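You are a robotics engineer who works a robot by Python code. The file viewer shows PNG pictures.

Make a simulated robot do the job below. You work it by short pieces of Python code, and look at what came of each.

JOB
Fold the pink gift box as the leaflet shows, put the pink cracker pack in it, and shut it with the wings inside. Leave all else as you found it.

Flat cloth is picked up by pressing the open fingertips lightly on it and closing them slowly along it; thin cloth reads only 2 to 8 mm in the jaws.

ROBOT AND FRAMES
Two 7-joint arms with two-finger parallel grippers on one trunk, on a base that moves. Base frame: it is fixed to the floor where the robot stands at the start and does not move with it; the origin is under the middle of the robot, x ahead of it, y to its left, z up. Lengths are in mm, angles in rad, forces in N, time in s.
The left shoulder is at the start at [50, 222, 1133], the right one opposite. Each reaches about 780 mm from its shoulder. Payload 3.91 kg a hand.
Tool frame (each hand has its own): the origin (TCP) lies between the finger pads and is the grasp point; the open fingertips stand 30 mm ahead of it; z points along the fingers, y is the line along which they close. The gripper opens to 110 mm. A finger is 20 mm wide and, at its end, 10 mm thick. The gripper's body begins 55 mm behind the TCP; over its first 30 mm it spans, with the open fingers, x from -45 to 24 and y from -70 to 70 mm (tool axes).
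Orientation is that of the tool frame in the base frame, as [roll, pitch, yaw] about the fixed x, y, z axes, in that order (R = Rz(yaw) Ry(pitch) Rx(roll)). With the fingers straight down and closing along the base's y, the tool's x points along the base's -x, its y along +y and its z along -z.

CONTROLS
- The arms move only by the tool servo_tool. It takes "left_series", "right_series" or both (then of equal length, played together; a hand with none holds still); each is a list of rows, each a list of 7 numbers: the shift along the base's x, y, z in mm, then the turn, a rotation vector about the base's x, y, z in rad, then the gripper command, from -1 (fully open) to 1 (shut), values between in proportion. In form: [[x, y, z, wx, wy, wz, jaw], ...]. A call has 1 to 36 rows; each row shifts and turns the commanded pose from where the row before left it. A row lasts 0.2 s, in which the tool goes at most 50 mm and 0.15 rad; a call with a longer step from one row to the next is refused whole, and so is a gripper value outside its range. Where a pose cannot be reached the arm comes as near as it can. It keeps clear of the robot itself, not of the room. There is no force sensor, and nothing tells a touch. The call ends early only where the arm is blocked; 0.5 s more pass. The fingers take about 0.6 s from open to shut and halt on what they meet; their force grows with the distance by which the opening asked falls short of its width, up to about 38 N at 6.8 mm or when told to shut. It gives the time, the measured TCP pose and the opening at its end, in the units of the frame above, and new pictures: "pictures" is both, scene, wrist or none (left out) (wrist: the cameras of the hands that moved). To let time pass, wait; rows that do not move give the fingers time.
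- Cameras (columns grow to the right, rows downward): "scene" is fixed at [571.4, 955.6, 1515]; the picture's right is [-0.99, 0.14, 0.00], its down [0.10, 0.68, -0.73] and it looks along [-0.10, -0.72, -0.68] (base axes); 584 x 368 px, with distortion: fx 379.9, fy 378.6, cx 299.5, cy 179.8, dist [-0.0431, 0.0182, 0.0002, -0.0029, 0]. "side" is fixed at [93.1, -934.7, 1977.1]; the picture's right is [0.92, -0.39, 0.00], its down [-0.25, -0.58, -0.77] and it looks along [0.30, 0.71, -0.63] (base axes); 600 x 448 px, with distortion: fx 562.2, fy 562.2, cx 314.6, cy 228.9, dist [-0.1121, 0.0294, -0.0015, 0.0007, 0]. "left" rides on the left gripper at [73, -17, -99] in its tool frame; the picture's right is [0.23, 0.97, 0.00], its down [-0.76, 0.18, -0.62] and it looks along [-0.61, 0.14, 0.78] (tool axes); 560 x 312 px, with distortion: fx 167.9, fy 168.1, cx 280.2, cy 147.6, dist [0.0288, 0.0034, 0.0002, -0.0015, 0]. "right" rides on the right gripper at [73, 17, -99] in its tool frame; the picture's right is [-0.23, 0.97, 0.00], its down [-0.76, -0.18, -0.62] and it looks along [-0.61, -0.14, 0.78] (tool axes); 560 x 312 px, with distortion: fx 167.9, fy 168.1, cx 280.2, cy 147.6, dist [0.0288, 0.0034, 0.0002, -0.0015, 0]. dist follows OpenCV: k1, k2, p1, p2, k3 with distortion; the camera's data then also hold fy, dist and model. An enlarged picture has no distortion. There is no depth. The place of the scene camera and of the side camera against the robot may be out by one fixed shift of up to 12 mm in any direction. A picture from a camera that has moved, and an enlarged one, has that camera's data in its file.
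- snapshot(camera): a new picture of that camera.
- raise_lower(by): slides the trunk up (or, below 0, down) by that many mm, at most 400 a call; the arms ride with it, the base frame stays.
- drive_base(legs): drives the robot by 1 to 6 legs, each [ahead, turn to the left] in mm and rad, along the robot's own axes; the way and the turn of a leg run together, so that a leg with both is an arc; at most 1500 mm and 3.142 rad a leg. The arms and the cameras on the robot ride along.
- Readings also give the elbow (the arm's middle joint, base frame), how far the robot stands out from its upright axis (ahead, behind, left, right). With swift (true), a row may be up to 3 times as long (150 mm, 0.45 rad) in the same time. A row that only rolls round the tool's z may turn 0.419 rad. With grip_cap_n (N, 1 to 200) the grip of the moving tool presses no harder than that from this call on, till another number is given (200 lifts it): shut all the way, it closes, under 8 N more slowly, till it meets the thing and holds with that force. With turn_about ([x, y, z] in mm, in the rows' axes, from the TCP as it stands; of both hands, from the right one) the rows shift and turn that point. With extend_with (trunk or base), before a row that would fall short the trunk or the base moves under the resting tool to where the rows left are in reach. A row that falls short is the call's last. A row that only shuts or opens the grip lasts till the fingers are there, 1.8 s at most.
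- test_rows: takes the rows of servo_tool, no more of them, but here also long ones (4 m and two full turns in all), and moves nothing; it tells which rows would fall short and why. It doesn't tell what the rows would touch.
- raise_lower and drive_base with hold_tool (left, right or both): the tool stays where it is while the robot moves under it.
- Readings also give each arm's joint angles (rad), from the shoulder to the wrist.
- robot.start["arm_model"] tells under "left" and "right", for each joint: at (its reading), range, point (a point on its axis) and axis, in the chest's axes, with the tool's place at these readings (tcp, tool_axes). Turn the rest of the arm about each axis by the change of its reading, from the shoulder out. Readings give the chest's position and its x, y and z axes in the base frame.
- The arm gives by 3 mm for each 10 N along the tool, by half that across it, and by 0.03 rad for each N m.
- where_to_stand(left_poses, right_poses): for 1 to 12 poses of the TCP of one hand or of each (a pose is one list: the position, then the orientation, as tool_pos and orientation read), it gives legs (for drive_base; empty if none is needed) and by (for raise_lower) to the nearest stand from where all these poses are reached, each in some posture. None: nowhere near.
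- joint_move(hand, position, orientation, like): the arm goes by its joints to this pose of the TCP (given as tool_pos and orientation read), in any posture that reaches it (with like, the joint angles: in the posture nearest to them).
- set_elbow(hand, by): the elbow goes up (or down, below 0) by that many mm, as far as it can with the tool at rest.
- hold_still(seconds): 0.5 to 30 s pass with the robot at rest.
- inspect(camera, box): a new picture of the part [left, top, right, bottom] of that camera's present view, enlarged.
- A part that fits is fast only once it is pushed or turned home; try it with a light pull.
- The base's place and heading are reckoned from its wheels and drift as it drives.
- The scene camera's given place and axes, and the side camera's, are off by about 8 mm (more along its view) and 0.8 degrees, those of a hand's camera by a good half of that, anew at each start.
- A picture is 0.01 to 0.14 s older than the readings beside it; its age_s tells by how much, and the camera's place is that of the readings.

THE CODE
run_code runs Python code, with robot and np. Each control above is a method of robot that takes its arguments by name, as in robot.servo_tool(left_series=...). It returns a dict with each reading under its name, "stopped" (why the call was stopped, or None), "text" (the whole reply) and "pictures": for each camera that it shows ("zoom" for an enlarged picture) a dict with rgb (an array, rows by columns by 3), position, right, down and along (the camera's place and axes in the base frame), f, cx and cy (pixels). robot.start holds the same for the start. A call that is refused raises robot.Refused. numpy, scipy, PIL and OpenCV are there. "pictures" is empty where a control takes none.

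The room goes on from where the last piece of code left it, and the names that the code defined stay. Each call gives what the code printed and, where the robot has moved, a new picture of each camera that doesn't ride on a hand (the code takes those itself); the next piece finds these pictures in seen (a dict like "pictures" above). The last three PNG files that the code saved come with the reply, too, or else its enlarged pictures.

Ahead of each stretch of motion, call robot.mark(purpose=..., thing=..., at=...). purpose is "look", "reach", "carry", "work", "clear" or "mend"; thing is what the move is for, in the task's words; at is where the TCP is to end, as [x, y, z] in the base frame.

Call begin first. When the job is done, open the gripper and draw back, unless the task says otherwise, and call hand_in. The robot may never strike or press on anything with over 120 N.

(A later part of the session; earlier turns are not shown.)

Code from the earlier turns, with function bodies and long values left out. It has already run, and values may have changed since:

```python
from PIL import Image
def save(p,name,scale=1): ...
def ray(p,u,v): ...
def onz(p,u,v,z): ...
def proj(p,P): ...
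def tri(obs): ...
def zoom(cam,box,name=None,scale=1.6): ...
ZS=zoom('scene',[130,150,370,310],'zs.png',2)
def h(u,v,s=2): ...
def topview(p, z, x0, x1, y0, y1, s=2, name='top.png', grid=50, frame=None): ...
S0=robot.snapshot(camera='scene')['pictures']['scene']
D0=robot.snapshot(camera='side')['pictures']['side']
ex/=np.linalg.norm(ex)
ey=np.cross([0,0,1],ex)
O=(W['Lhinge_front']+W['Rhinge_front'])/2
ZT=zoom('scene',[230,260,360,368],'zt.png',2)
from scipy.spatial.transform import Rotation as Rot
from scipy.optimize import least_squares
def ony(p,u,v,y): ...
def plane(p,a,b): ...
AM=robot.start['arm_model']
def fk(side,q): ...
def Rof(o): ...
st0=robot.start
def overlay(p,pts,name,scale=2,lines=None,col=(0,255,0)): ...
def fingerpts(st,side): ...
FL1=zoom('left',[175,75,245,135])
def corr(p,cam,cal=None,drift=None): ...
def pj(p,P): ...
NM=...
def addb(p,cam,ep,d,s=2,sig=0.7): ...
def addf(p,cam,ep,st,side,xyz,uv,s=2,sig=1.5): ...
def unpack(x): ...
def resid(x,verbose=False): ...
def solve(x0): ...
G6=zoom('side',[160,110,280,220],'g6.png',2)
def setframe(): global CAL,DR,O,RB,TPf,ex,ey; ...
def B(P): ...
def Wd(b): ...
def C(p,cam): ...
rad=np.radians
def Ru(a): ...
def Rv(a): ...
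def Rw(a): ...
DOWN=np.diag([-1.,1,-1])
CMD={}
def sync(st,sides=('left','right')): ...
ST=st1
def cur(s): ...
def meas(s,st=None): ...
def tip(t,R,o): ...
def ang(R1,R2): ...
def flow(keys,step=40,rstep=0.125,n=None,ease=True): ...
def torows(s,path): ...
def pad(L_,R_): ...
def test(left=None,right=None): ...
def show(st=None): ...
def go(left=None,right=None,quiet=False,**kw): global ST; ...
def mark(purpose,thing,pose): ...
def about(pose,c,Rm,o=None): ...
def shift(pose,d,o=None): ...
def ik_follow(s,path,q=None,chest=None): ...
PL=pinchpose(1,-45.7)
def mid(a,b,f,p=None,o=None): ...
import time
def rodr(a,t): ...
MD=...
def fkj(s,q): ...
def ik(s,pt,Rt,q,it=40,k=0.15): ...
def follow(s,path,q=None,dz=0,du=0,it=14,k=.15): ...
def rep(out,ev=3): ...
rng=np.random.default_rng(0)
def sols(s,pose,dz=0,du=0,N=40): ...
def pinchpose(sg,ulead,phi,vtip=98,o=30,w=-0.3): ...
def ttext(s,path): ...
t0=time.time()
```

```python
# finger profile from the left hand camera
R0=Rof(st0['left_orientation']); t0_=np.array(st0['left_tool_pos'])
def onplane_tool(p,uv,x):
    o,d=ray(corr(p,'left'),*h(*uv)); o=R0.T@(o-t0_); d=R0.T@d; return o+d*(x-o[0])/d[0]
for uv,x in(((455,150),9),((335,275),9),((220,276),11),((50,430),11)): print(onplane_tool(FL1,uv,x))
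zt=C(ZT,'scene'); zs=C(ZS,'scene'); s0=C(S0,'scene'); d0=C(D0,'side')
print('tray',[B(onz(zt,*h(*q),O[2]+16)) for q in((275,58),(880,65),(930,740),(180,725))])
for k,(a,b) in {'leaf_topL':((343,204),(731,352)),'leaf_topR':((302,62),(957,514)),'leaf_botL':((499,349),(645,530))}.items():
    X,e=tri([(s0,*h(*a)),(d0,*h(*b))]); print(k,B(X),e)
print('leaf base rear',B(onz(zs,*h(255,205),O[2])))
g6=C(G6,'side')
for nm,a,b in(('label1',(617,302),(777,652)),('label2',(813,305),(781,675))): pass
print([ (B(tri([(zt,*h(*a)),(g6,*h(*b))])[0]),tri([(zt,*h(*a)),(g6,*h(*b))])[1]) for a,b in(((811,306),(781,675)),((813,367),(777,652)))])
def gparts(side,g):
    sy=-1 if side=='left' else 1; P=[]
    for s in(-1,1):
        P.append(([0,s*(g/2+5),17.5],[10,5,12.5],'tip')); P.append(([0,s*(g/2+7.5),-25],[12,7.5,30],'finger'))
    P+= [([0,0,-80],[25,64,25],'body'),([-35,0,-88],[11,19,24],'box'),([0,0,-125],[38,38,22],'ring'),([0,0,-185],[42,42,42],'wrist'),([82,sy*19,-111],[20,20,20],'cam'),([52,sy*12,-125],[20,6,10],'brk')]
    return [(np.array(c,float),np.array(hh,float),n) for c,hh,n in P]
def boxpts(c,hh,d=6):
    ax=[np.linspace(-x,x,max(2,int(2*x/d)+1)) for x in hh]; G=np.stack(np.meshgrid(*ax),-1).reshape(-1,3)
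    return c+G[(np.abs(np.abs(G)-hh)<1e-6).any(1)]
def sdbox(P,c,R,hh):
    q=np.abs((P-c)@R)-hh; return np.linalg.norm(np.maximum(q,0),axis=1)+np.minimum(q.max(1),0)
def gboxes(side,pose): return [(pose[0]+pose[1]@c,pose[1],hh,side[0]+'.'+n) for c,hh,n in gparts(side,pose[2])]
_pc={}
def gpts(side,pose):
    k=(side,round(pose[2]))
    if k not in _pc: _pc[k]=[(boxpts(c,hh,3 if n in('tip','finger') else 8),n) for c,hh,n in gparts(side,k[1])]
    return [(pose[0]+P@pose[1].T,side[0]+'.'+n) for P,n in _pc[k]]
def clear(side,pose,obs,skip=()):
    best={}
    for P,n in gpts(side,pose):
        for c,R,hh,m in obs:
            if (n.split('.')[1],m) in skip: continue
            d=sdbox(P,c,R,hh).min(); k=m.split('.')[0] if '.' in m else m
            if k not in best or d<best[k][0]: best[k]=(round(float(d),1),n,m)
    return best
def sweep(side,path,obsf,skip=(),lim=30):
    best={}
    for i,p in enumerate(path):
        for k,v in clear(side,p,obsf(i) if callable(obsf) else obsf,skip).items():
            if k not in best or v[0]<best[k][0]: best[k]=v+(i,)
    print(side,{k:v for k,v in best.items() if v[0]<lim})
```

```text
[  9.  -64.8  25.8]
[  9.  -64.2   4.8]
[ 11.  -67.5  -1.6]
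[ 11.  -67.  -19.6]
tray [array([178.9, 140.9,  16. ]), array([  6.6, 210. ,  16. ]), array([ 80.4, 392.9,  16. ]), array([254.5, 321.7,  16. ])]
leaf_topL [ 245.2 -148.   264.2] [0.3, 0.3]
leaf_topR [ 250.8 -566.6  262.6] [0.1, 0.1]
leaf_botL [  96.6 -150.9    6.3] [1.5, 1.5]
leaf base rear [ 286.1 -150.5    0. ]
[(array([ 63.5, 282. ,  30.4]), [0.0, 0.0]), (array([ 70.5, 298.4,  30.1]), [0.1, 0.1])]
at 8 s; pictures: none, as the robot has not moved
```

```python
O0,RB0=O.copy(),RB.copy()
def wbox(c,R,hh,n): return (O0+RB0@np.array(c,float),RB0@R,np.array(hh,float),n)
Rt=Rw(1.12); e0=np.array([-41.0,0,-1.5])
STAT=[wbox(e0+Rt@[300,-155,-15],Rt,[300,575,15],'table'),
      wbox([130.6,266.4,7],Rw(-21.9),[96,100,9],'tray'),wbox([130.6,266.4,15],Rw(-21.9),[72,64,16],'packs'),
      wbox([171,-358,135],Rv(30),[3,210,150],'leaflet'),wbox([200,-358,0],np.eye(3),[90,208,3],'leafbase'),wbox([-140,720,-150],np.eye(3),[320,275,200],'sink')]
def stat(): return [(B(c),RB.T@R,hh,n) for c,R,hh,n in STAT]
def panels(L=0,R=0,eL=0,eR=0,f=0,r1=0,r2=0,b=0,lid=0,wL=0,wR=0,T=None):
    out=[]; I=(np.zeros(3),np.eye(3)) if T is None else T
    def ch(T,c,Rm): c=np.array(c,float); return (T[0]+T[1]@(c-Rm@c),T[1]@Rm)
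    def add(T,u0,u1,v0,v1,n): out.append((T[0]+T[1]@np.array([(u0+u1)/2,(v0+v1)/2,-.75]),T[1],np.array([abs(u1-u0)/2,abs(v1-v0)/2,.75]),n))
    add(I,-2,170.5,-84,84,'base')
    for sg,a,e,n in((1,L,eL,'L'),(-1,R,eR,'R')):
        Tw=ch(I,[0,84*sg,-.75],Ru(sg*a)); add(Tw,0,169.5,84*sg,131*sg,'wall'+n)
        Te=ch(Tw,[0.5,0,-.75],Rv(e)); add(Te,-58.5,0,85.5*sg,129.7*sg,'ear'+n)
    Tf=ch(I,[-2,0,-.75],Rv(f)); add(Tf,-50,-2,-84,84,'outer')
    T1=ch(Tf,[-50,0,-.75],Rv(r1)); add(T1,-55,-50,-81,81,'rim')
    T2=ch(T1,[-55,0,-.75],Rv(r2)); add(T2,-102,-55,-80,80,'inner')
    Tb=ch(I,[170.5,0,-.75],Rv(-b)); add(Tb,170.5,221,-83,83,'back')
    Tl=ch(Tb,[221,0,-.75],Rv(-lid)); add(Tl,221,387,-80,80,'lid')
    for sg,a,n in((1,wL,'L'),(-1,wR,'R')):
        Tw=ch(Tl,[0,80*sg,-.75],Ru(sg*a)); add(Tw,240,375,80*sg,121*sg,'wing'+n)
    return out
def lean(sg,a,pitch=0,yaw=90): return Rv(-pitch)@Ru(-sg*a)@Rw(sg*yaw)@DOWN     # sg=+1 left hand leaning left
def edgepose(E,R,o=0,x=10,y=0): return (np.array(E,float)-R@np.array([x,y,30.]),R,o)
def holdpose(sg,u,v,w,a=25,o=80): return edgepose([u,v,w],lean(sg,a),o,x=-10)
def wallE(th,d=16):
    t=rad(th); n=np.array([np.sin(t),-np.cos(t)]); r=np.array([np.cos(t),np.sin(t)]); H=np.array([84,-.75])
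    return H+47*r+.75*n+d*np.array([-.7071,-.7071]) if th<45 else H+(47-d)*r+.75*n
def wallpose(sg,th,uc=6,dw=0):
    v,w=wallE(th); return edgepose([uc,sg*v,w+dw],lean(sg,45))
PULL=66; sh=np.array([-PULL,0,0])
HR=holdpose(-1,100,-25,-2.0); HRa=shift(HR,[0,0,14]); HR2=shift(HR,sh)
startL=shift(wallpose(1,0,dw=-4),sh); preL=shift(startL,[0,28,4])
cl,cr=cur('left'),cur('right')
aR=flow([cr,mid(cr,HRa,.7,[70,-25,110]),HRa]); aL=flow([cl,mid(cl,preL,.7,[-68,235,90]),preL],n=len(aR))
print(len(aR),len(aL))
sweep('right',aR+[HR,HR2],stat()); sweep('left',aL+[startL],stat()+panels())
sweep('left',aL,lambda i:gboxes('right',aR[min(i,len(aR)-1)]),lim=99)
liftL=[shift(wallpose(1,t),sh) for t in range(0,131,10)]
T=(sh.astype(float),np.eye(3))
sweep('left',liftL,lambda i:stat()+panels(L=10*i,T=T)+gboxes('right',HR2))
def earpose(sg,al,r=40,w=20,a=None):
    # closed fingertips, touching the ear's outer face at about r from its crease
    a=a if a is not None else np.interp(al,[0,70,130],[45,15,10]); R=lean(sg,a); t=rad(al)
    dirv=np.array([-np.cos(t),-sg*np.sin(t),0]); nout=np.array([-np.sin(t),sg*np.cos(t),0])
    cs=[np.array([x,y,30.]) for x in(-10,10) for y in(-10,10)]; off=min((R@(c-[0,0,30]))@nout for c in cs)
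    c=np.array([.5,sg*84,w])+r*dirv+(.75-off)*nout
    return tip(c,R,0)
earL=[shift(earpose(1,t),sh) for t in range(0,121,15)]
sweep('left',earL,lambda i:stat()+panels(L=90,eL=15*i,T=T)+gboxes('right',HR2))
print(ttext('right',aR+[HR,HR2])); print(ttext('left',aL+[startL]+liftL[1::2]+earL))
rep(follow('right',aR+[HR,HR2]),4); rep(follow('left',aL+[startL]+liftL[1::2]+earL),4)
```

```text
14 14
right {'table': (-0.5, 'r.tip', 'table', 14)}
left {'table': (0.3, 'l.finger', 'table', 13), 'tray': (5.3, 'l.body', 'tray', 14), 'earL': (3.8, 'l.tip', 'earL', 14)}
left {}
left {'table': (0.8, 'l.finger', 'table', 0), 'tray': (8.0, 'l.body', 'tray', 0), 'base': (9.3, 'l.tip', 'base', 13), 'wallL': (0.0, 'l.tip', 'wallL', 4), 'earL': (0.0, 'l.tip', 'earL', 5), 'outer': (9.3, 'l.tip', 'outer', 13)}
left {'table': (20.5, 'l.tip', 'table', 8), 'base': (17.7, 'l.tip', 'base', 6), 'wallL': (16.5, 'l.finger', 'wallL', 5), 'earL': (-0.7, 'l.finger', 'earL', 5), 'outer': (14.7, 'l.tip', 'outer', 2), 'rim': (14.9, 'l.tip', 'rim', 2), 'inner': (15.8, 'l.tip', 'inner', 2), 'r': (18.1, 'l.cam', 'r.ring', 8)}
every row is in reach
left hand would fall short: row 25, 26, 27, 28, 29, 30, 31 (row 25: joint 2 at its end (1 is at the shoulder); short by 9.0 mm and 0.087 rad; the last pose is in reach with the trunk moved by 100.0 mm; with extend_with the robot looks for a place from which the rows are in reach)
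0 [1.85, 0.18, -1.42, 1.72, -1.25, 1.71, -1.5] err 0.0 elbow [ -37.5 -259.1  376.5] margin 0.3
4 [1.86, 0.35, -1.67, 1.71, -1.19, 1.42, -1.28] err 0.0 elbow [ -46.8 -308.1  371.5] margin 0.59
8 [1.73, 0.45, -1.75, 1.65, -1.24, 1.22, -0.99] err 0.0 elbow [ -48.1 -335.1  332.9] margin 0.79
12 [1.59, 0.48, -1.82, 1.58, -1.3, 0.97, -0.65] err 0.0 elbow [ -49.2 -344.6  294.1] margin 0.74
15 [1.61, 0.56, -1.92, 1.85, -1.48, 0.83, -0.36] err 0.0 elbow [ -59.5 -365.3  295.7] margin 0.64
0 [0.43, 1.89, -0.23, 2.07, 1.96, -1.63, 0.47] err 0.0 elbow [-336.9  506.2  380.8] margin 0.38
4 [-0.05, 1.96, 0.02, 2.13, 2.2, -1.35, 0.99] err 0.0 elbow [-293.   496.5  405.7] margin 0.38
8 [-0.46, 1.96, 0.17, 2.19, 2.3, -0.96, 1.39] err 0.0 elbow [-248.8  495.4  388.2] margin 0.33
12 [-1.07, 2.02, 0.4, 2.16, 2.46, -0.45, 1.56] err 0.0 elbow [-189.9  486.   341.5] margin 0.08
16 [-1.12, 2.13, 0.47, 2.22, 2.47, -0.3, 1.71] err 0.0 elbow [-162.   468.9  348.8] margin 0.04
20 [-1.12, 2.26, 0.54, 2.27, 2.35, -0.21, 1.97] err 0.0 elbow [-134.4  445.   362.8] margin 0.03
24 [-0.85, 2.55, 0.31, 2.47, 2.54, 0.11, 2.08] err 44.6 elbow [-118.   382.9  442.3] margin 0.02
28 [-0.73, 2.55, 0.42, 2.33, 2.35, -0.07, 2.68] err 149.3 elbow [-138.2  381.2  467.7] margin 0.02
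30 [-1.13, 2.55, 0.96, 2.22, 1.58, -0.84, 2.98] err 60.1 elbow [-82.5 374.2 390.6] margin 0.02
at 8 s; pictures: scene, side
```

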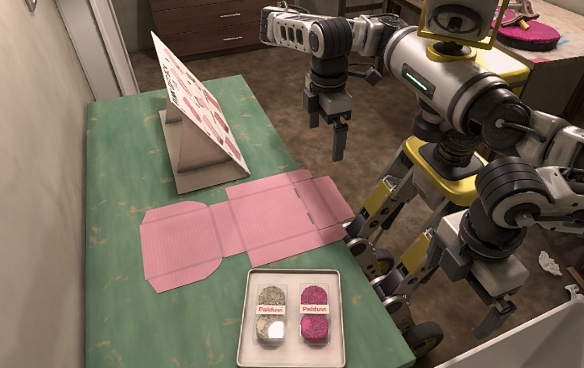

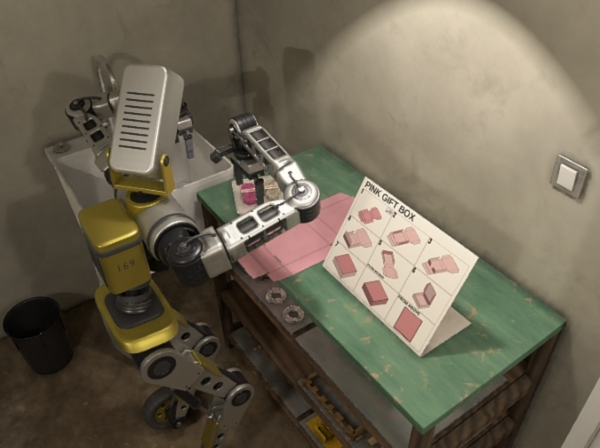

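```python
def gparts(side,g):
    sy=-1 if side=='left' else 1; P=[]
    for s in(-1,1):
        P.append(([0,s*(g/2+5),17.5],[10,5,12.5],'tip')); P.append(([0,s*(g/2+6.5),-25],[11.5,6.5,30],'finger'))
    P+= [([0,0,-80],[25,64,25],'body'),([-35,0,-88],[11,19,24],'box'),([0,0,-125],[38,38,22],'ring'),([0,0,-185],[42,42,42],'wrist'),([82,sy*19,-111],[20,20,20],'cam'),([52,sy*12,-125],[20,6,10],'brk')]
    return [(np.array(c,float),np.array(hh,float),n) for c,hh,n in P]
_pc.clear()
M=np.diag([1.,-1,1])
def mirror(p): return (M@p[0],M@p[1]@M,p[2])
startL=shift(wallpose(1,0,uc=5,dw=-4),sh); preL=shift(startL,[-4,24,8]); upL=shift(preL,[0,20,70])
seqL=[upL,preL,startL]+liftL[1::2]+[shift(wallpose(1,70),sh)]+earL
seqR=[HRa,HR2,shift(HR2,[0,-30,60])]+[mirror(p) for p in seqL]
print(ttext('right',seqR))
dense=lambda ks:sum([flow([a,b],ease=False) for a,b in zip(ks[:-1],ks[1:])],[])
o=follow('right',dense([cr]+seqR)); rep(o,4)
for like in([1.3,.9,-1.9,2.1,-1.7,.4,-.3],[1.3,.9,-1.9,2.1,1.5,-.4,2.8],[.6,1.1,-1.2,2.1,2,-.4,1.8]):
    print('like',like); o=follow('left',[upL]+dense(seqL),like); rep(o,5)
```

```text
every row is in reach
0 [1.82, 0.19, -1.43, 1.73, -1.27, 1.69, -1.45] err 0.0 elbow [ -35.7 -261.5  369. ] margin 0.32
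4 [1.8, 0.32, -1.65, 1.71, -1.23, 1.4, -1.19] err 0.0 elbow [ -40.7 -299.7  357.5] margin 0.61
8 [1.67, 0.43, -1.73, 1.66, -1.29, 1.19, -0.9] err 0.0 elbow [ -43.8 -328.8  318. ] margin 0.82
12 [1.54, 0.49, -1.78, 1.57, -1.35, 0.97, -0.59] err 0.0 elbow [ -50.4 -346.6  280.6] margin 0.78
16 [1.67, 0.69, -1.8, 1.93, -1.38, 0.99, -0.41] err 0.0 elbow [ -81.4 -398.6  312.7] margin 0.58
20 [1.52, 1.31, -1.79, 2.23, -1.2, 0.83, -0.89] err 0.0 elbow [-227.1 -505.5  283.4] margin 0.28
24 [1.33, 1.22, -1.92, 2.16, -1.25, 0.56, -1.05] err 0.0 elbow [-208.5 -496.5  257.1] margin 0.35
28 [1.44, 1.2, -1.89, 2.25, -1.32, 0.61, -0.83] err 0.0 elbow [-198.4 -493.5  270. ] margin 0.26
32 [1.45, 1.2, -1.9, 2.25, -1.32, 0.61, -0.83] err 0.0 elbow [-198.2 -493.4  270.6] margin 0.26
36 [1.54, 1.02, -1.95, 2.46, -1.83, 0.78, -0.13] err 0.0 elbow [-152.  -467.8  280. ] margin 0.05
40 [1.65, 0.59, -1.88, 2.27, -1.73, 1.1, 0.12] err 0.0 elbow [ -64.8 -374.2  305.8] margin 0.24
42 [1.66, 0.55, -1.87, 2.19, -1.67, 1.13, 0.07] err 0.0 elbow [ -58.6 -362.7  309.7] margin 0.32
like [1.3, 0.9, -1.9, 2.1, -1.7, 0.4, -0.3]
0 [1.49, 1.47, -1.82, 2.26, -1.08, 0.84, -1.11] err 0.0 elbow [-269.9  515.9  283.6] margin 0.26
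5 [1.41, 1.25, -1.93, 2.22, -1.26, 0.6, -0.97] err 0.0 elbow [-209.6  498.1  268.1] margin 0.29
10 [1.46, 1.1, -1.94, 2.26, -1.45, 0.54, -0.65] err 0.0 elbow [-167.2  477.3  268.8] margin 0.25
15 [1.54, 1.04, -1.95, 2.47, -1.83, 0.78, -0.13] err 0.0 elbow [-151.2  467.9  280.2] margin 0.04
20 [1.65, 0.58, -1.88, 2.24, -1.7, 1.11, 0.11] err 0.0 elbow [-59.5 367.4 307.8] margin 0.27
21 [1.66, 0.56, -1.88, 2.2, -1.68, 1.13, 0.08] err 0.0 elbow [-57.  362.7 309.8] margin 0.31
like [1.3, 0.9, -1.9, 2.1, 1.5, -0.4, 2.8]
0 [1.47, 1.47, -1.8, 2.26, 2.06, -0.84, 2.03] err 0.0 elbow [-270.1  515.9  283. ] margin 0.26
5 [1.39, 1.25, -1.9, 2.22, 1.88, -0.61, 2.18] err 0.0 elbow [-210.5  498.3  266.3] margin 0.29
10 [1.45, 1.1, -1.92, 2.26, 1.69, -0.55, 2.49] err 0.0 elbow [-168.   477.6  266.9] margin 0.25
15 [1.45, 1.05, -1.85, 2.47, 1.31, -0.83, 2.98] err 2.5 elbow [-156.3  470.3  266.9] margin 0.02
20 [0.76, 0.46, -0.98, 2.24, 1.07, -1.88, 2.98] err 4.8 elbow [-122.5  337.4  100.4] margin 0.02
21 [0.79, 0.45, -0.99, 2.2, 1.08, -1.88, 2.98] err 2.9 elbow [-115.4  335.   106.4] margin 0.02
like [0.6, 1.1, -1.2, 2.1, 2, -0.4, 1.8]
0 [0.93, 1.47, -1.23, 2.26, 2.02, -0.89, 2.06] err 0.0 elbow [-274.8  515.8  268.4] margin 0.26
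5 [0.88, 1.26, -1.33, 2.22, 1.75, -0.77, 2.24] err 0.0 elbow [-231.   499.1  226.6] margin 0.29
10 [0.94, 1.11, -1.35, 2.26, 1.57, -0.78, 2.52] err 0.0 elbow [-195.5  479.7  207.9] margin 0.25
15 [0.95, 1.06, -1.32, 2.47, 1.28, -1.07, 2.91] err 0.0 elbow [-182.6  470.9  201.7] margin 0.04
20 [0.74, 0.45, -0.96, 2.24, 1.06, -1.9, 2.98] err 3.2 elbow [-124.4  335.2   97.1] margin 0.02
21 [0.79, 0.45, -0.99, 2.2, 1.08, -1.89, 2.98] err 2.4 elbow [-116.   334.3  105.3] margin 0.02
at 8 s; pictures: scene, side
```

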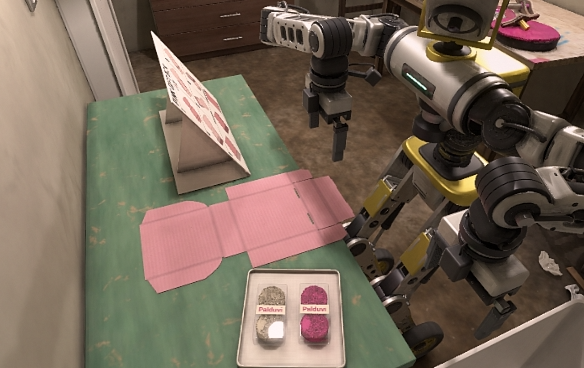

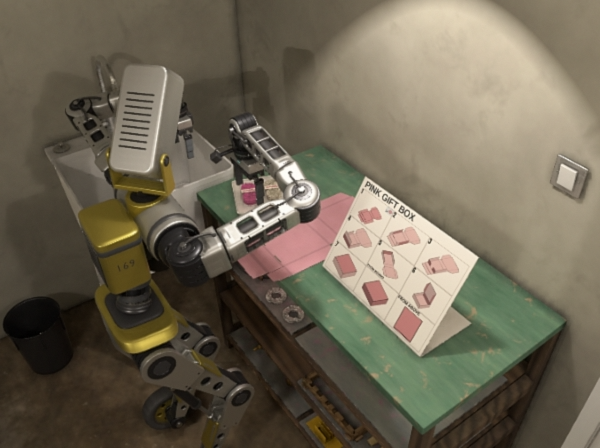

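```python
upL=shift(preL,[0,20,100],o=110)
qg=follow('left',[upL],[1.49,1.4,-1.82,2.26,-1.08,.84,-1.11],it=40,k=0)[0]; print(qg)
q0=np.array(ST['left_joint angles']); Rc=np.array(ST['chest axes']).T; pc=np.array(ST['chest position'])
P=[]
for f in np.linspace(0,1,11):
    p,R,Pj,_=fkj('left',q0+f*(qg[0]-q0)); P.append((B(Rc@p+pc),RB.T@Rc@R,110)); print(round(f,1),P[-1][0],P[-1][1][:,2],'elbow',B(Rc@Pj[3]+pc))
sweep('left',P,stat()+gboxes('right',cur('right')),lim=150)
```

```text
(array([ 1.6,  1.5, -1.8,  2.3, -1. ,  0.9, -1.1]), np.float64(2.574214887225338e-13), array([-276.4,  517. ,  287.8]), np.float64(0.22926864663762547))
0.0 [-71.  414.4 215.1] [-0.  0. -1.] elbow [-339.6  511.1  362.4]
0.1 [-12.7 438.4 203.9] [ 0.3  0.1 -0.9] elbow [-339.7  513.9  349.5]
0.2 [ 41.  451.3 212.1] [ 0.6  0.2 -0.8] elbow [-337.9  516.2  337.1]
0.3 [ 84.7 444.2 233.7] [ 0.8  0.2 -0.6] elbow [-334.2  517.9  325.6]
0.4 [113.2 413.4 259.2] [ 0.9  0.1 -0.3] elbow [-328.9  519.1  315.3]
0.5 [122.1 361.7 277.9] [ 1.  -0.2 -0.1] elbow [-322.2  519.8  306.3]
0.6 [109.4 298.3 280.2] [ 0.9 -0.4 -0. ] elbow [-314.3  520.   298.9]
0.7 [ 76.6 236.9 260.5] [ 0.7 -0.7 -0.1] elbow [-305.5  519.8  293.2]
0.8 [ 30.  192.1 219.5] [ 0.5 -0.8 -0.2] elbow [-296.   519.2  289.5]
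0.9 [-20.7 175.5 163.8] [ 0.2 -0.9 -0.5] elbow [-286.2  518.2  287.6]
1.0 [-65.  192.  105.4] [-0.  -0.7 -0.7] elbow [-276.4  517.   287.8]
left {'table': (78.6, 'l.tip', 'table', 10), 'tray': (68.4, 'l.tip', 'tray', 10), 'packs': (81.8, 'l.finger', 'packs', 10), 'sink': (115.0, 'l.tip', 'sink', 2), 'r': (33.2, 'l.tip', 'r.finger', 8)}
at 8 s; pictures: none, as the robot has not moved
```

```python
mark('reach','pink gift box (hold its base down)',HR)
go(right=aR)
st2=ST
RR2=robot.snapshot(camera='right')['pictures']['right']
def outline(T=None,**k):
    L_=[]
    for c,R,hh,n in panels(T=T,**k):
        if n.startswith('wing'): continue
        L_.append(np.array([Wd(c+R@(np.array([a,b,1])*hh)) for a,b in((-1,-1),(1,-1),(1,1),(-1,1),(-1,-1))]))
    return [np.vstack([np.linspace(a,b,8) for a,b in zip(l[:-1],l[1:])]) for l in L_]
ZR2=zoom('right',[60,0,500,200])
overlay(C(ZR2,'right'),fingerpts(ST,'right'),'a.png',2,outline());
```

```text
left tip [-70.1 413.9 184.5] err [ 0.4 -0.3  0. ] roterr(mrad) [0. 0. 0.] open 110.0 q [0.56, 1.83, -0.3, 2.07, 1.9, -1.7, 0.41] elbow [-339.3  512.1  361.3]
right tip [100.4 -15.9  16.2] err [ 0.4 -0.1 -0.1] roterr(mrad) [3.7 0.5 1.7] open 80.2 q [1.37, 0.5, -1.54, 1.57, -1.52, 1.13, -0.56] elbow [ -55.9 -352.8  238.5]
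t 11.4 chest [-370.6   -0.6  290.6] stopped None
at 11 s; pictures: scene, side, a.png
```

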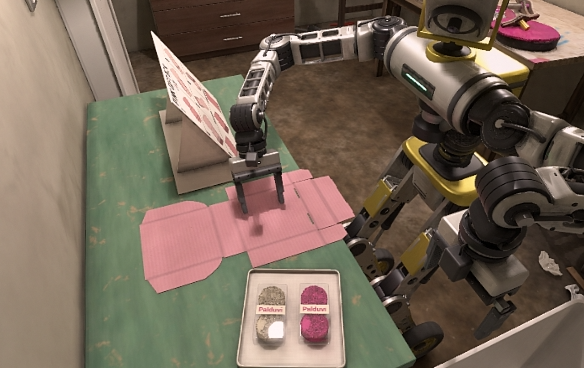

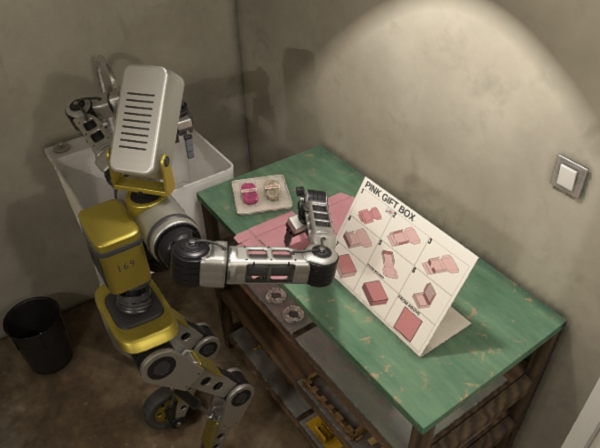

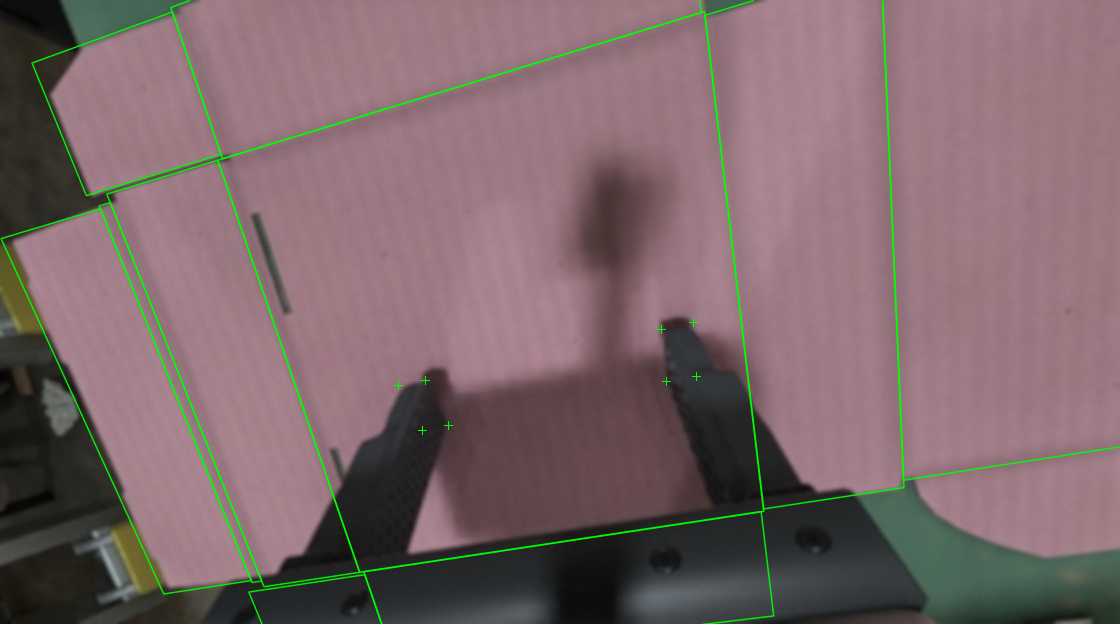

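```python
go(right=[shift(HR,[0,0,6]),shift(HR,[0,0,2]),HR])
```

```text
left tip [-70.4 413.8 184.7] err [ 0.1 -0.3  0.2] roterr(mrad) [0. 0. 0.] open 110.0 q [0.56, 1.83, -0.3, 2.07, 1.9, -1.7, 0.41] elbow [-339.3  512.1  361.3]
right tip [101.6 -16.3   4.9] err [ 1.6 -0.4  2.6] roterr(mrad) [ 3.7 -0.5  3.2] open 80.2 q [1.35, 0.5, -1.54, 1.56, -1.53, 1.11, -0.58] elbow [ -58.9 -347.7  233.7]
t 12.2 chest [-371.    -0.6  290.7] stopped None
at 12 s; pictures: scene, side
```

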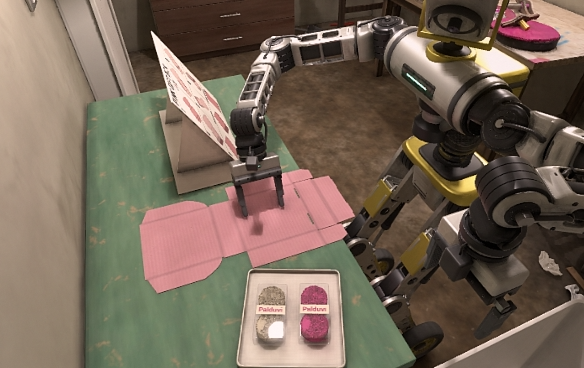

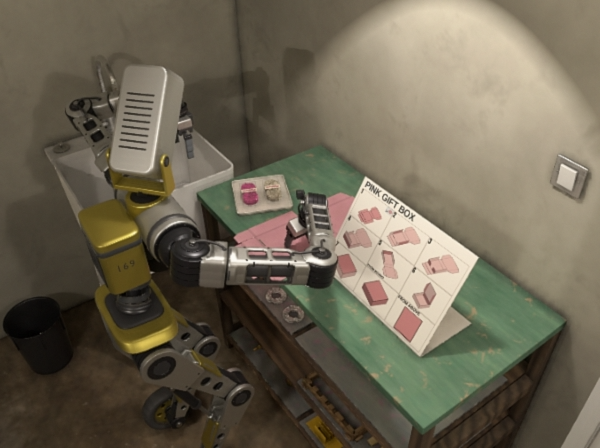

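```python
HR2=shift(HR,[-PULL-1,0,0.6])
mark('work','pink gift box (slide the blank out so its side walls overhang)',HR2)
go(right=flow([cur('right'),HR2],step=12))
ZR3=zoom('right',[60,0,500,200]); ZS3=zoom('scene',[150,145,400,305])
T=(sh.astype(float),np.eye(3))
overlay(C(ZR3,'right'),None,'a.png',2,outline(T)); overlay(C(ZS3,'scene'),None,'b.png',2,outline(T));
```

```text
left tip [-70.2 413.9 184.5] err [ 0.3 -0.3  0. ] roterr(mrad) [0. 0. 0.] open 110.0 q [0.56, 1.83, -0.3, 2.07, 1.9, -1.7, 0.41] elbow [-339.3  512.1  361.3]
right tip [ 33.6 -14.7   5.4] err [0.6 1.1 2.5] roterr(mrad) [3.7 0.5 1.7] open 80.1 q [1.34, 0.6, -1.58, 1.86, -1.65, 1.08, -0.35] elbow [ -68.9 -375.6  230.4]
t 13.9 chest [-370.7   -0.6  290.6] stopped None
at 14 s; pictures: scene, side, a.png, b.png
```

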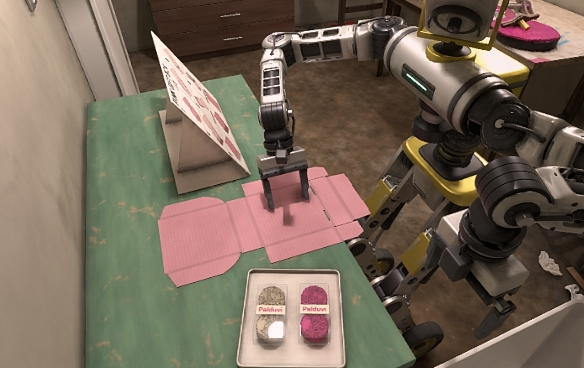

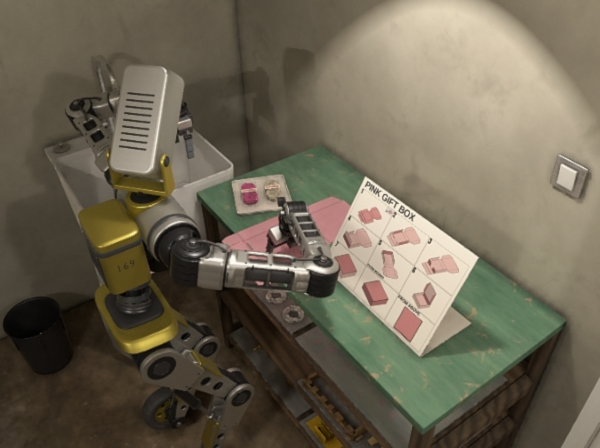

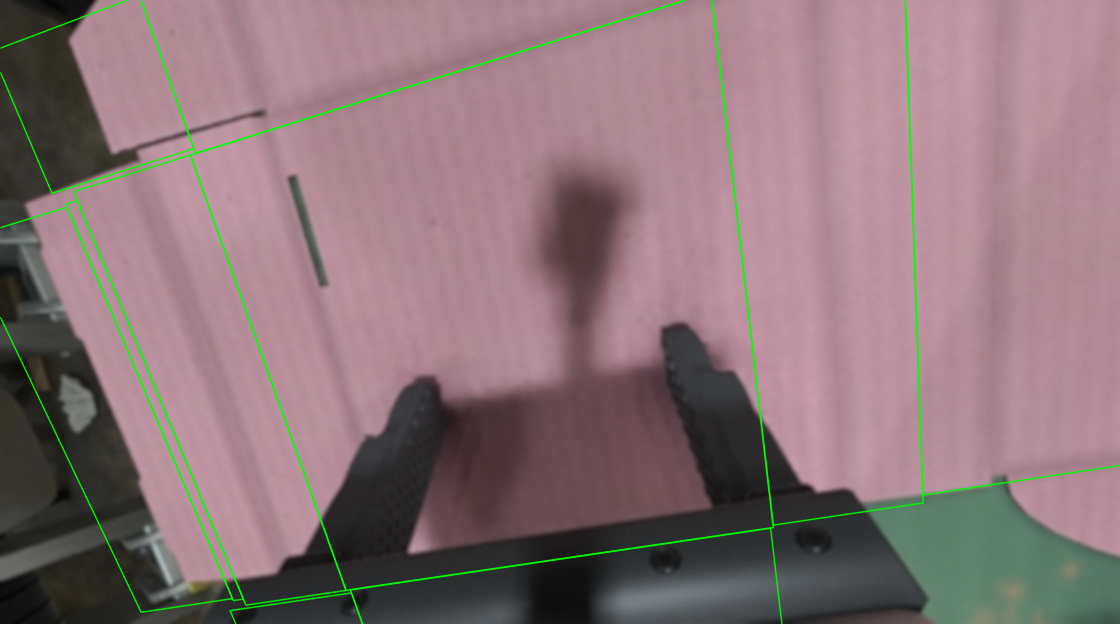

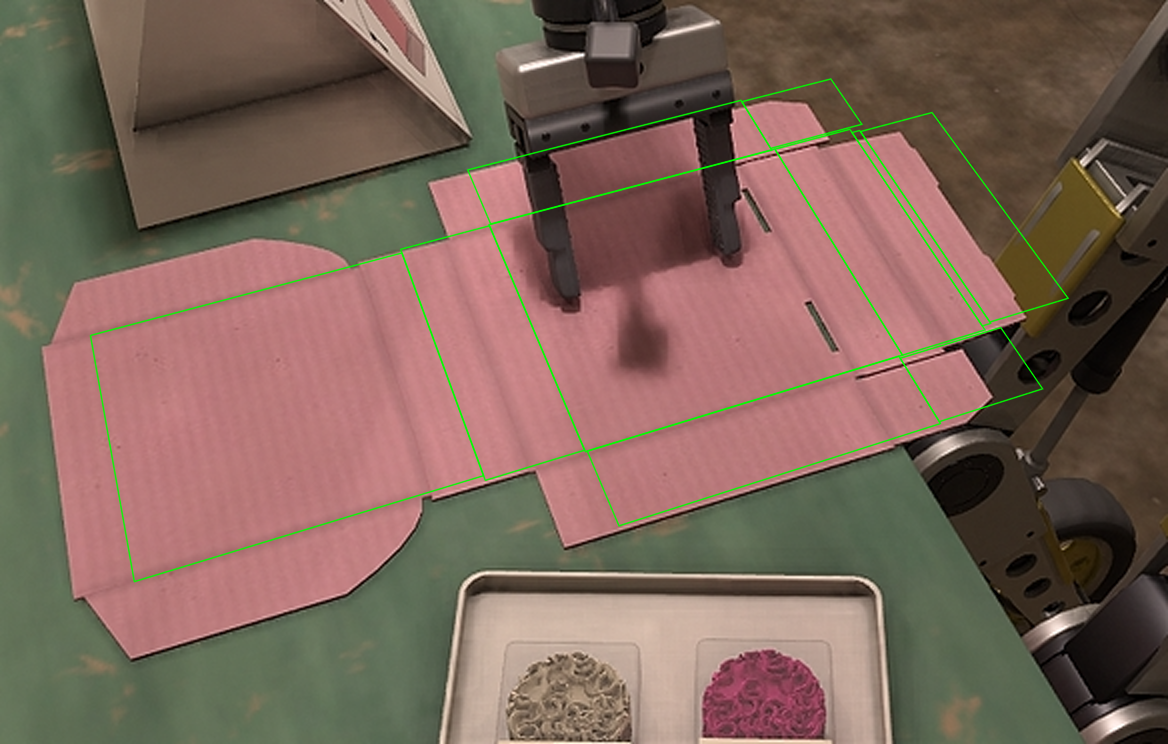

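```python
def tpt(k):
    kk,s=NM[k]; return np.array([TPf[kk][0],s*TPf[kk][1],0.])
def fitpose(obs,apply=False):
    "obs: list of (corrected pic, point in blank coords, pixel at 2x)"
    def f(x): 
        Rz=Rw(x[2]); return np.concatenate([pj(p,Wd(Rz@X+[x[0],x[1],0]))[0]-np.array(h(*uv)) for p,X,uv in obs])
    r=least_squares(f,np.zeros(3),loss='soft_l1'); print('du,dv,yaw(deg)',np.round(r.x,2).tolist(),'res',np.abs(r.fun).max().round(1))
    if apply: moveframe(*r.x)
    return r.x
def moveframe(du,dv,yaw,dw=0):
    global O,RB,ex,ey
    O=Wd([du,dv,dw]); RB=RB@Rw(yaw); ex,ey=RB[:,0],RB[:,1]
z=C(ZS3,'scene')
obs=[(z,tpt(k),uv) for k,uv in {'A':(1026,317),'B':(900,132),'C':(962,350),'Lear_tip2':(991,396),'Lhinge_front':(857,377),'G':(565,546),'H':(536,470),'Rwall_rearout':(429,183),'backL':(432,498),'lidL':(74,596),'lidR':(43,347),'wingLf':(133,659),'wingRf':(75,283),'Rear_tip2':(807,103)}.items()]
fitpose(obs)
z=C(ZR3,'right')
fitpose([(z,tpt(k),uv) for k,uv in {'A':(25,204),'C':(113,153),'Lear_tip2':(68,41),'Lhinge_front':(265,112),'backR':(992,476)}.items()])
```

```text
du,dv,yaw(deg) [-41.14, 5.0, -0.86] res 0.7
du,dv,yaw(deg) [-38.06, 5.14, -0.46] res 8.9
at 14 s; pictures: none, as the robot has not moved
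```

```python
c=cur('right'); a=shift(c,[-2,0,-0.3],o=44); HR3=shift(a,[-35,0,0])
mark('work','pink gift box (slide the blank out so its side walls overhang)',HR3)
go(right=[shift(c,[-1,0,0],o=58),a]+flow([a,HR3],step=9))
ZR3=zoom('right',[60,0,500,200]); ZS3=zoom('scene',[150,145,400,305])
T=(np.array([-66.,5,0]),Rw(-.86))
overlay(C(ZR3,'right'),None,'a.png',2,outline(T)); overlay(C(ZS3,'scene'),None,'b.png',2,outline(T));
```

```text
left tip [-70.1 413.9 184.6] err [ 0.4 -0.3  0.1] roterr(mrad) [0. 0. 0.] open 110.0 q [0.56, 1.83, -0.3, 2.07, 1.9, -1.7, 0.41] elbow [-339.3  512.1  361.3]
right tip [ -3.4 -15.2   4.8] err [0.5 0.6 2.2] roterr(mrad) [ 4.7 -3.2 -0.1] open 43.9 q [1.32, 0.64, -1.6, 2.01, -1.73, 1.07, -0.22] elbow [ -84.6 -387.2  231.2]
t 15.8 chest [-370.7   -0.6  290.6] stopped None
at 16 s; pictures: scene, side, a.png, b.png
```

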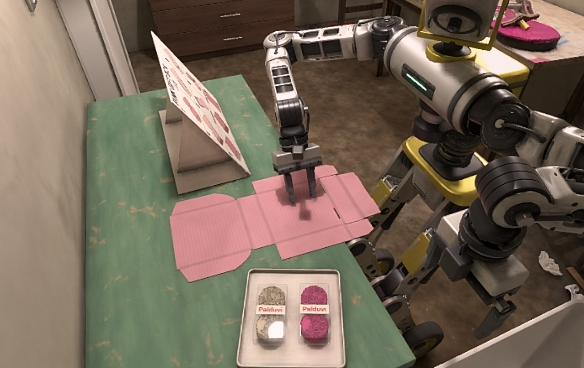

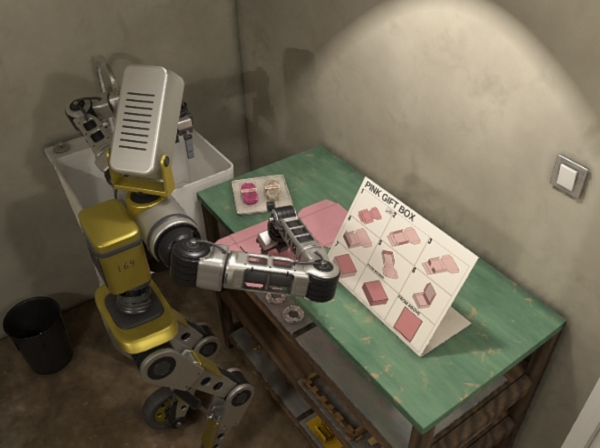

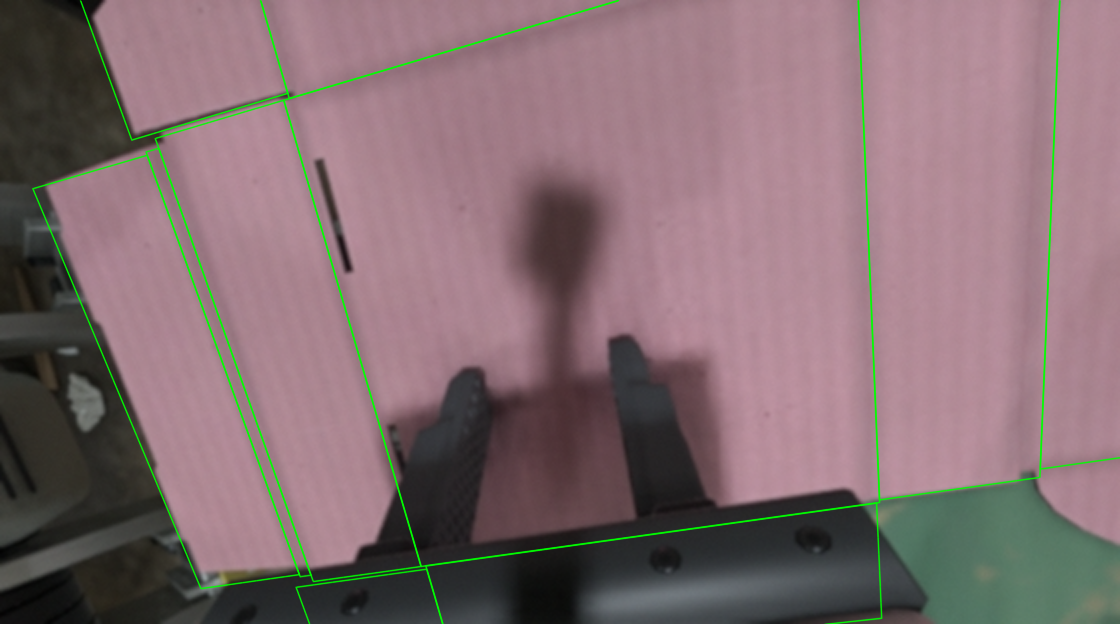

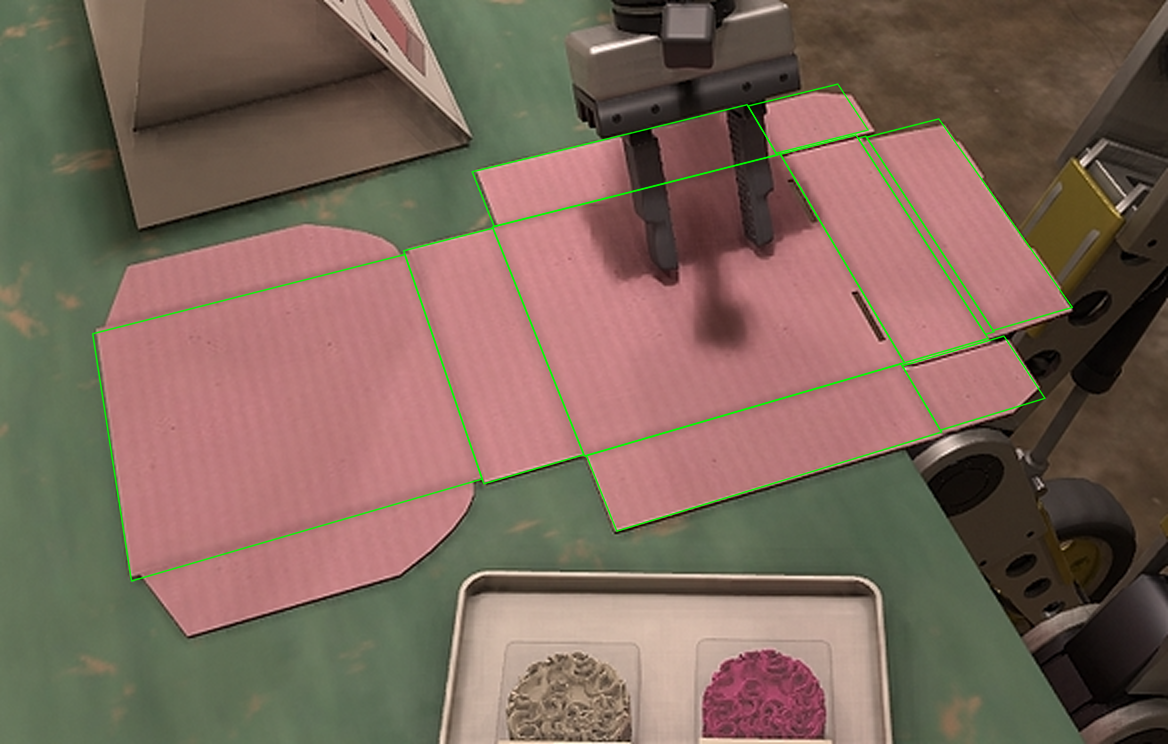

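```python
z=C(ZS3,'scene')
obs=[(z,tpt(k),uv) for k,uv in {'Lhinge_front':(904,366),'G':(615,530),'H':(585,456),'Rwall_rearout':(475,172),'backL':(484,482),'lidL':(133,577),'lidR':(96,331),'wingLf':(190,636),'wingRf':(127,267),'wingL2':(401,574),'wingR2':(304,224),'backR':(406,250)}.items()]
fitpose(obs,True); moveframe(0,0,0,0.4)
print('edge',B(O0+RB0@[-43.5,131,0]),B(O0+RB0@[-38.5,-131,0]))
UC=4
startL=wallpose(1,0,uc=UC,dw=-4); preL=shift(startL,[-5,24,9]); upL=shift(preL,[0,20,100],o=110)
qg=follow('left',[upL],[1.55,1.45,-1.82,2.26,-1.05,.86,-1.11],it=40,k=0)[0]; print(qg)
P=[]
for f in np.linspace(0,1,11):
    p,R,Pj,_=fkj('left',q0+f*(qg[0]-q0)); P.append((B(Rc@p+pc),RB.T@Rc@R,110))
sweep('left',P,stat()+gboxes('right',cur('right')),lim=150)
def jmove(s,pose,like=None):
    global ST
    kw={} if like is None else {'like':[float(x) for x in like]}
    ST=robot.joint_move(hand=s,position=[float(x) for x in Wd(pose[0])],orientation=[float(x) for x in Rot.from_matrix(RB@pose[1]).as_euler('xyz')],**kw)
    CMD[s]=(Wd(pose[0]),RB@pose[1],CMD[s][2]); show()
mark('reach','pink gift box (left side wall)',startL)
jmove('left',upL,qg[0])
ZL4=zoom('left',[100,0,460,200]); overlay(C(ZL4,'left'),fingerpts(ST,'left'),'a.png',2,outline());
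```

```text
du,dv,yaw(deg) [-67.37, 6.55, -1.34] res 0.9
edge [ 20.9 125.   -0.4] [  32.1 -136.8   -0.4]
(array([ 1.6,  1.5, -1.8,  2.3, -1. ,  0.9, -1.1]), np.float64(1.8482789178493365e-13), array([-222.9,  505.1,  286.8]), np.float64(0.25327121734447955))
left {'table': (81.7, 'l.tip', 'table', 10), 'tray': (69.0, 'l.tip', 'tray', 10), 'packs': (80.5, 'l.tip', 'packs', 10), 'sink': (116.5, 'l.tip', 'sink', 2), 'r': (123.5, 'l.tip', 'r.cam', 9)}
left tip [ -1.8 171.   85.3] err [-1.   0.2  0.2] roterr(mrad) [ 0.4 -4.   1.4] open 110.0 q [1.31, 1.51, -1.52, 2.26, -1.03, 0.95, -1.1] elbow [-223.3  507.6  285.7]
right tip [ 64.5 -20.2   4.2] err [0.5 0.6 2. ] roterr(mrad) [ 4.7 -3.1 -2.1] open 43.9 q [1.32, 0.64, -1.6, 2.01, -1.74, 1.06, -0.22] elbow [  -3.8 -392.5  233.2]
t 20.4 chest [-301.9  -13.7  293.5] stopped None
at 20 s; pictures: scene, side, a.png
```

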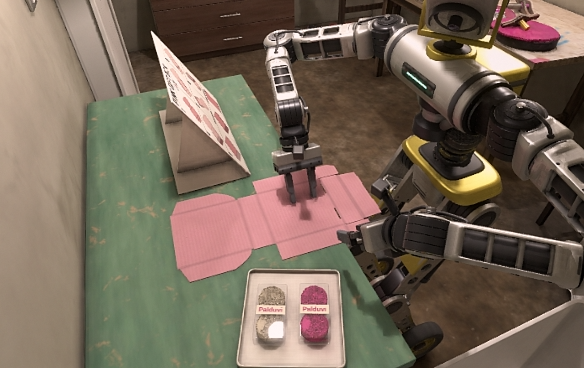

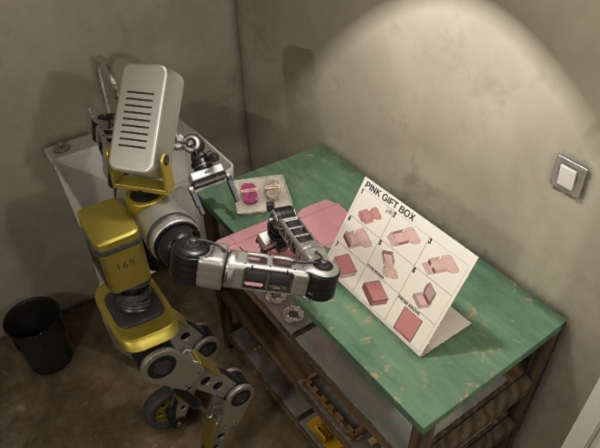

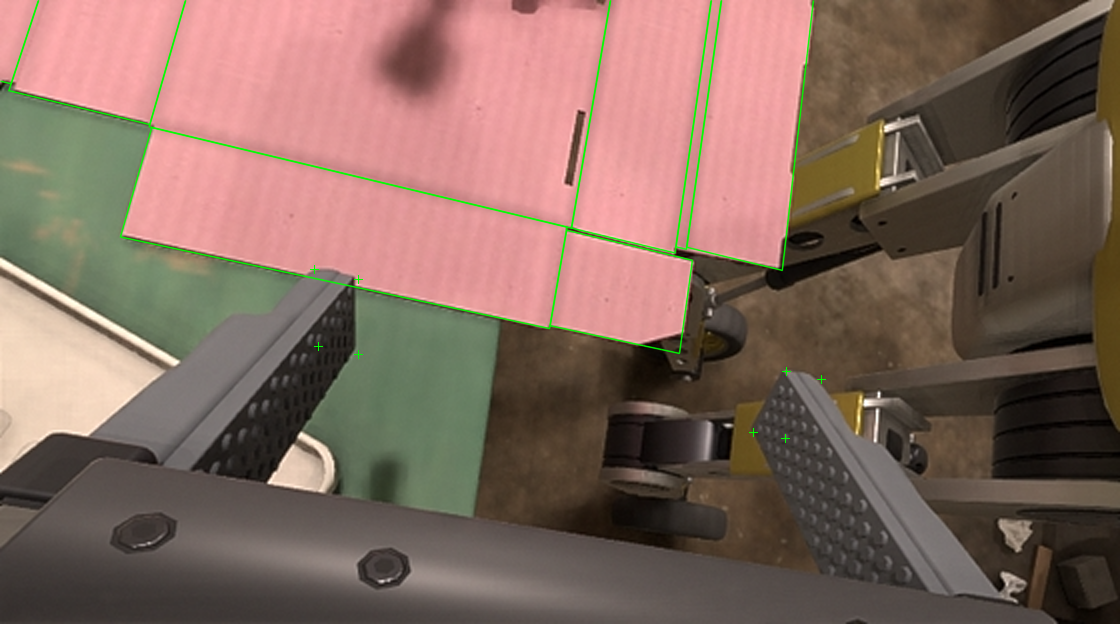

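```python
c=cur('left')
app=flow([(c[0],c[1],0),shift(preL,[0,4,30],o=0),preL,startL],step=25)
sweep('left',app,stat()+panels())
go(left=app)
ZL5=zoom('left',[180,20,400,150]); overlay(C(ZL5,'left'),fingerpts(ST,'left'),'a.png',2,outline());
```

```text
left {'table': (2.2, 'l.finger', 'table', 6), 'tray': (2.9, 'l.body', 'tray', 6), 'wallL': (2.8, 'l.tip', 'wallL', 6), 'earL': (3.8, 'l.tip', 'earL', 6)}
left tip [  4.4 126.8 -23.9] err [ 0.3  0.  -0.1] roterr(mrad) [-1.6 -1.1  0.6] open 0.0 q [1.09, 1.26, -1.66, 2.14, -1.27, 0.66, -1.09] elbow [-164.4  488.7  241.1]
right tip [ 64.4 -20.2   4.2] err [0.4 0.6 2. ] roterr(mrad) [ 4.7 -1.3 -1.2] open 43.9 q [1.32, 0.64, -1.6, 2.01, -1.74, 1.06, -0.22] elbow [  -3.8 -392.5  233.2]
t 22.1 chest [-301.9  -13.8  293.5] stopped None
at 22 s; pictures: scene, side, a.png
```

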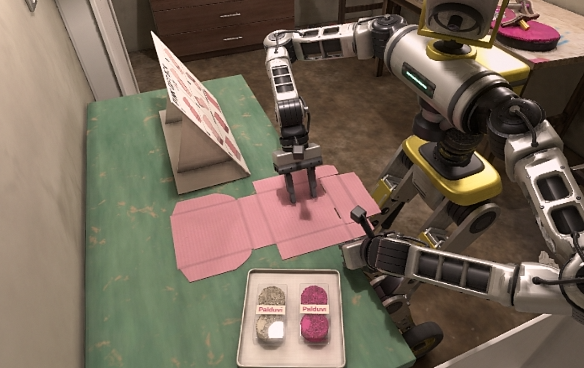

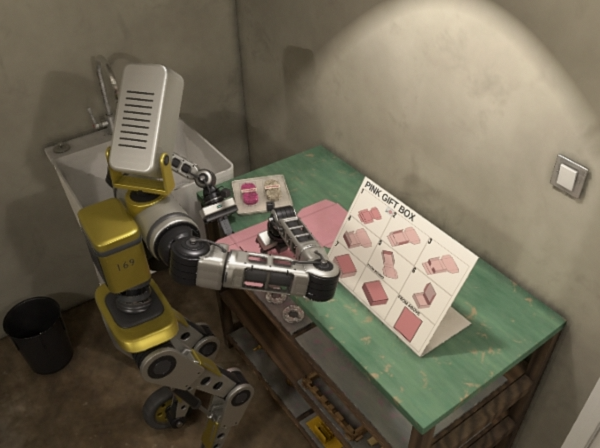

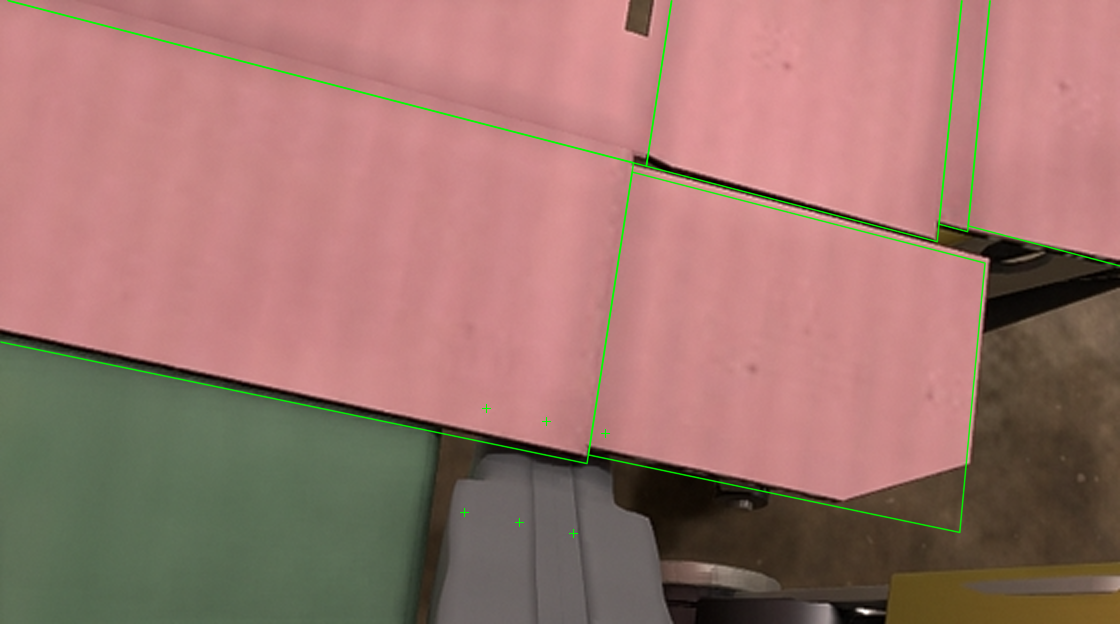

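```python
P=[shift(wallpose(1,t,uc=UC),[0,-0.7,0]) for t in (3,12,23,35,47,60,73,86,98,106,110)]
mark('work','pink gift box (fold the left side wall up)',P[-1])
go(left=P)
def look(name='a.png',cams=(('left',[120,0,440,180]),('scene',[230,150,400,270])),**k):
    global PIC
    PIC={}; ims=[]
    for c,b in cams:
        PIC[c]=C(zoom(c,b),c); ims.append(overlay(PIC[c],None,None,2,outline(**k) if k else None))
    for i,im in enumerate(ims): Image.fromarray(im).save(f'v{i}.png')
look(L=110)
```

```text
left tip [ 3.7 81.4 23.8] err [-0.5  0.9  2.3] roterr(mrad) [ 0.4 -4.   1.4] open 0.0 q [1.22, 1.18, -1.65, 2.26, -1.42, 0.69, -0.76] elbow [-136.9  478.1  249.3]
right tip [ 63.7 -20.8   4.5] err [-0.2  0.1  2.3] roterr(mrad) [ 1.7 -2.3  1.3] open 44.0 q [1.32, 0.64, -1.6, 2.0, -1.74, 1.06, -0.23] elbow [   0.2 -394.2  229.7]
t 24.6 chest [-302.4  -14.5  294.9] stopped None
at 25 s; pictures: scene, side, v0.png, v1.png
```

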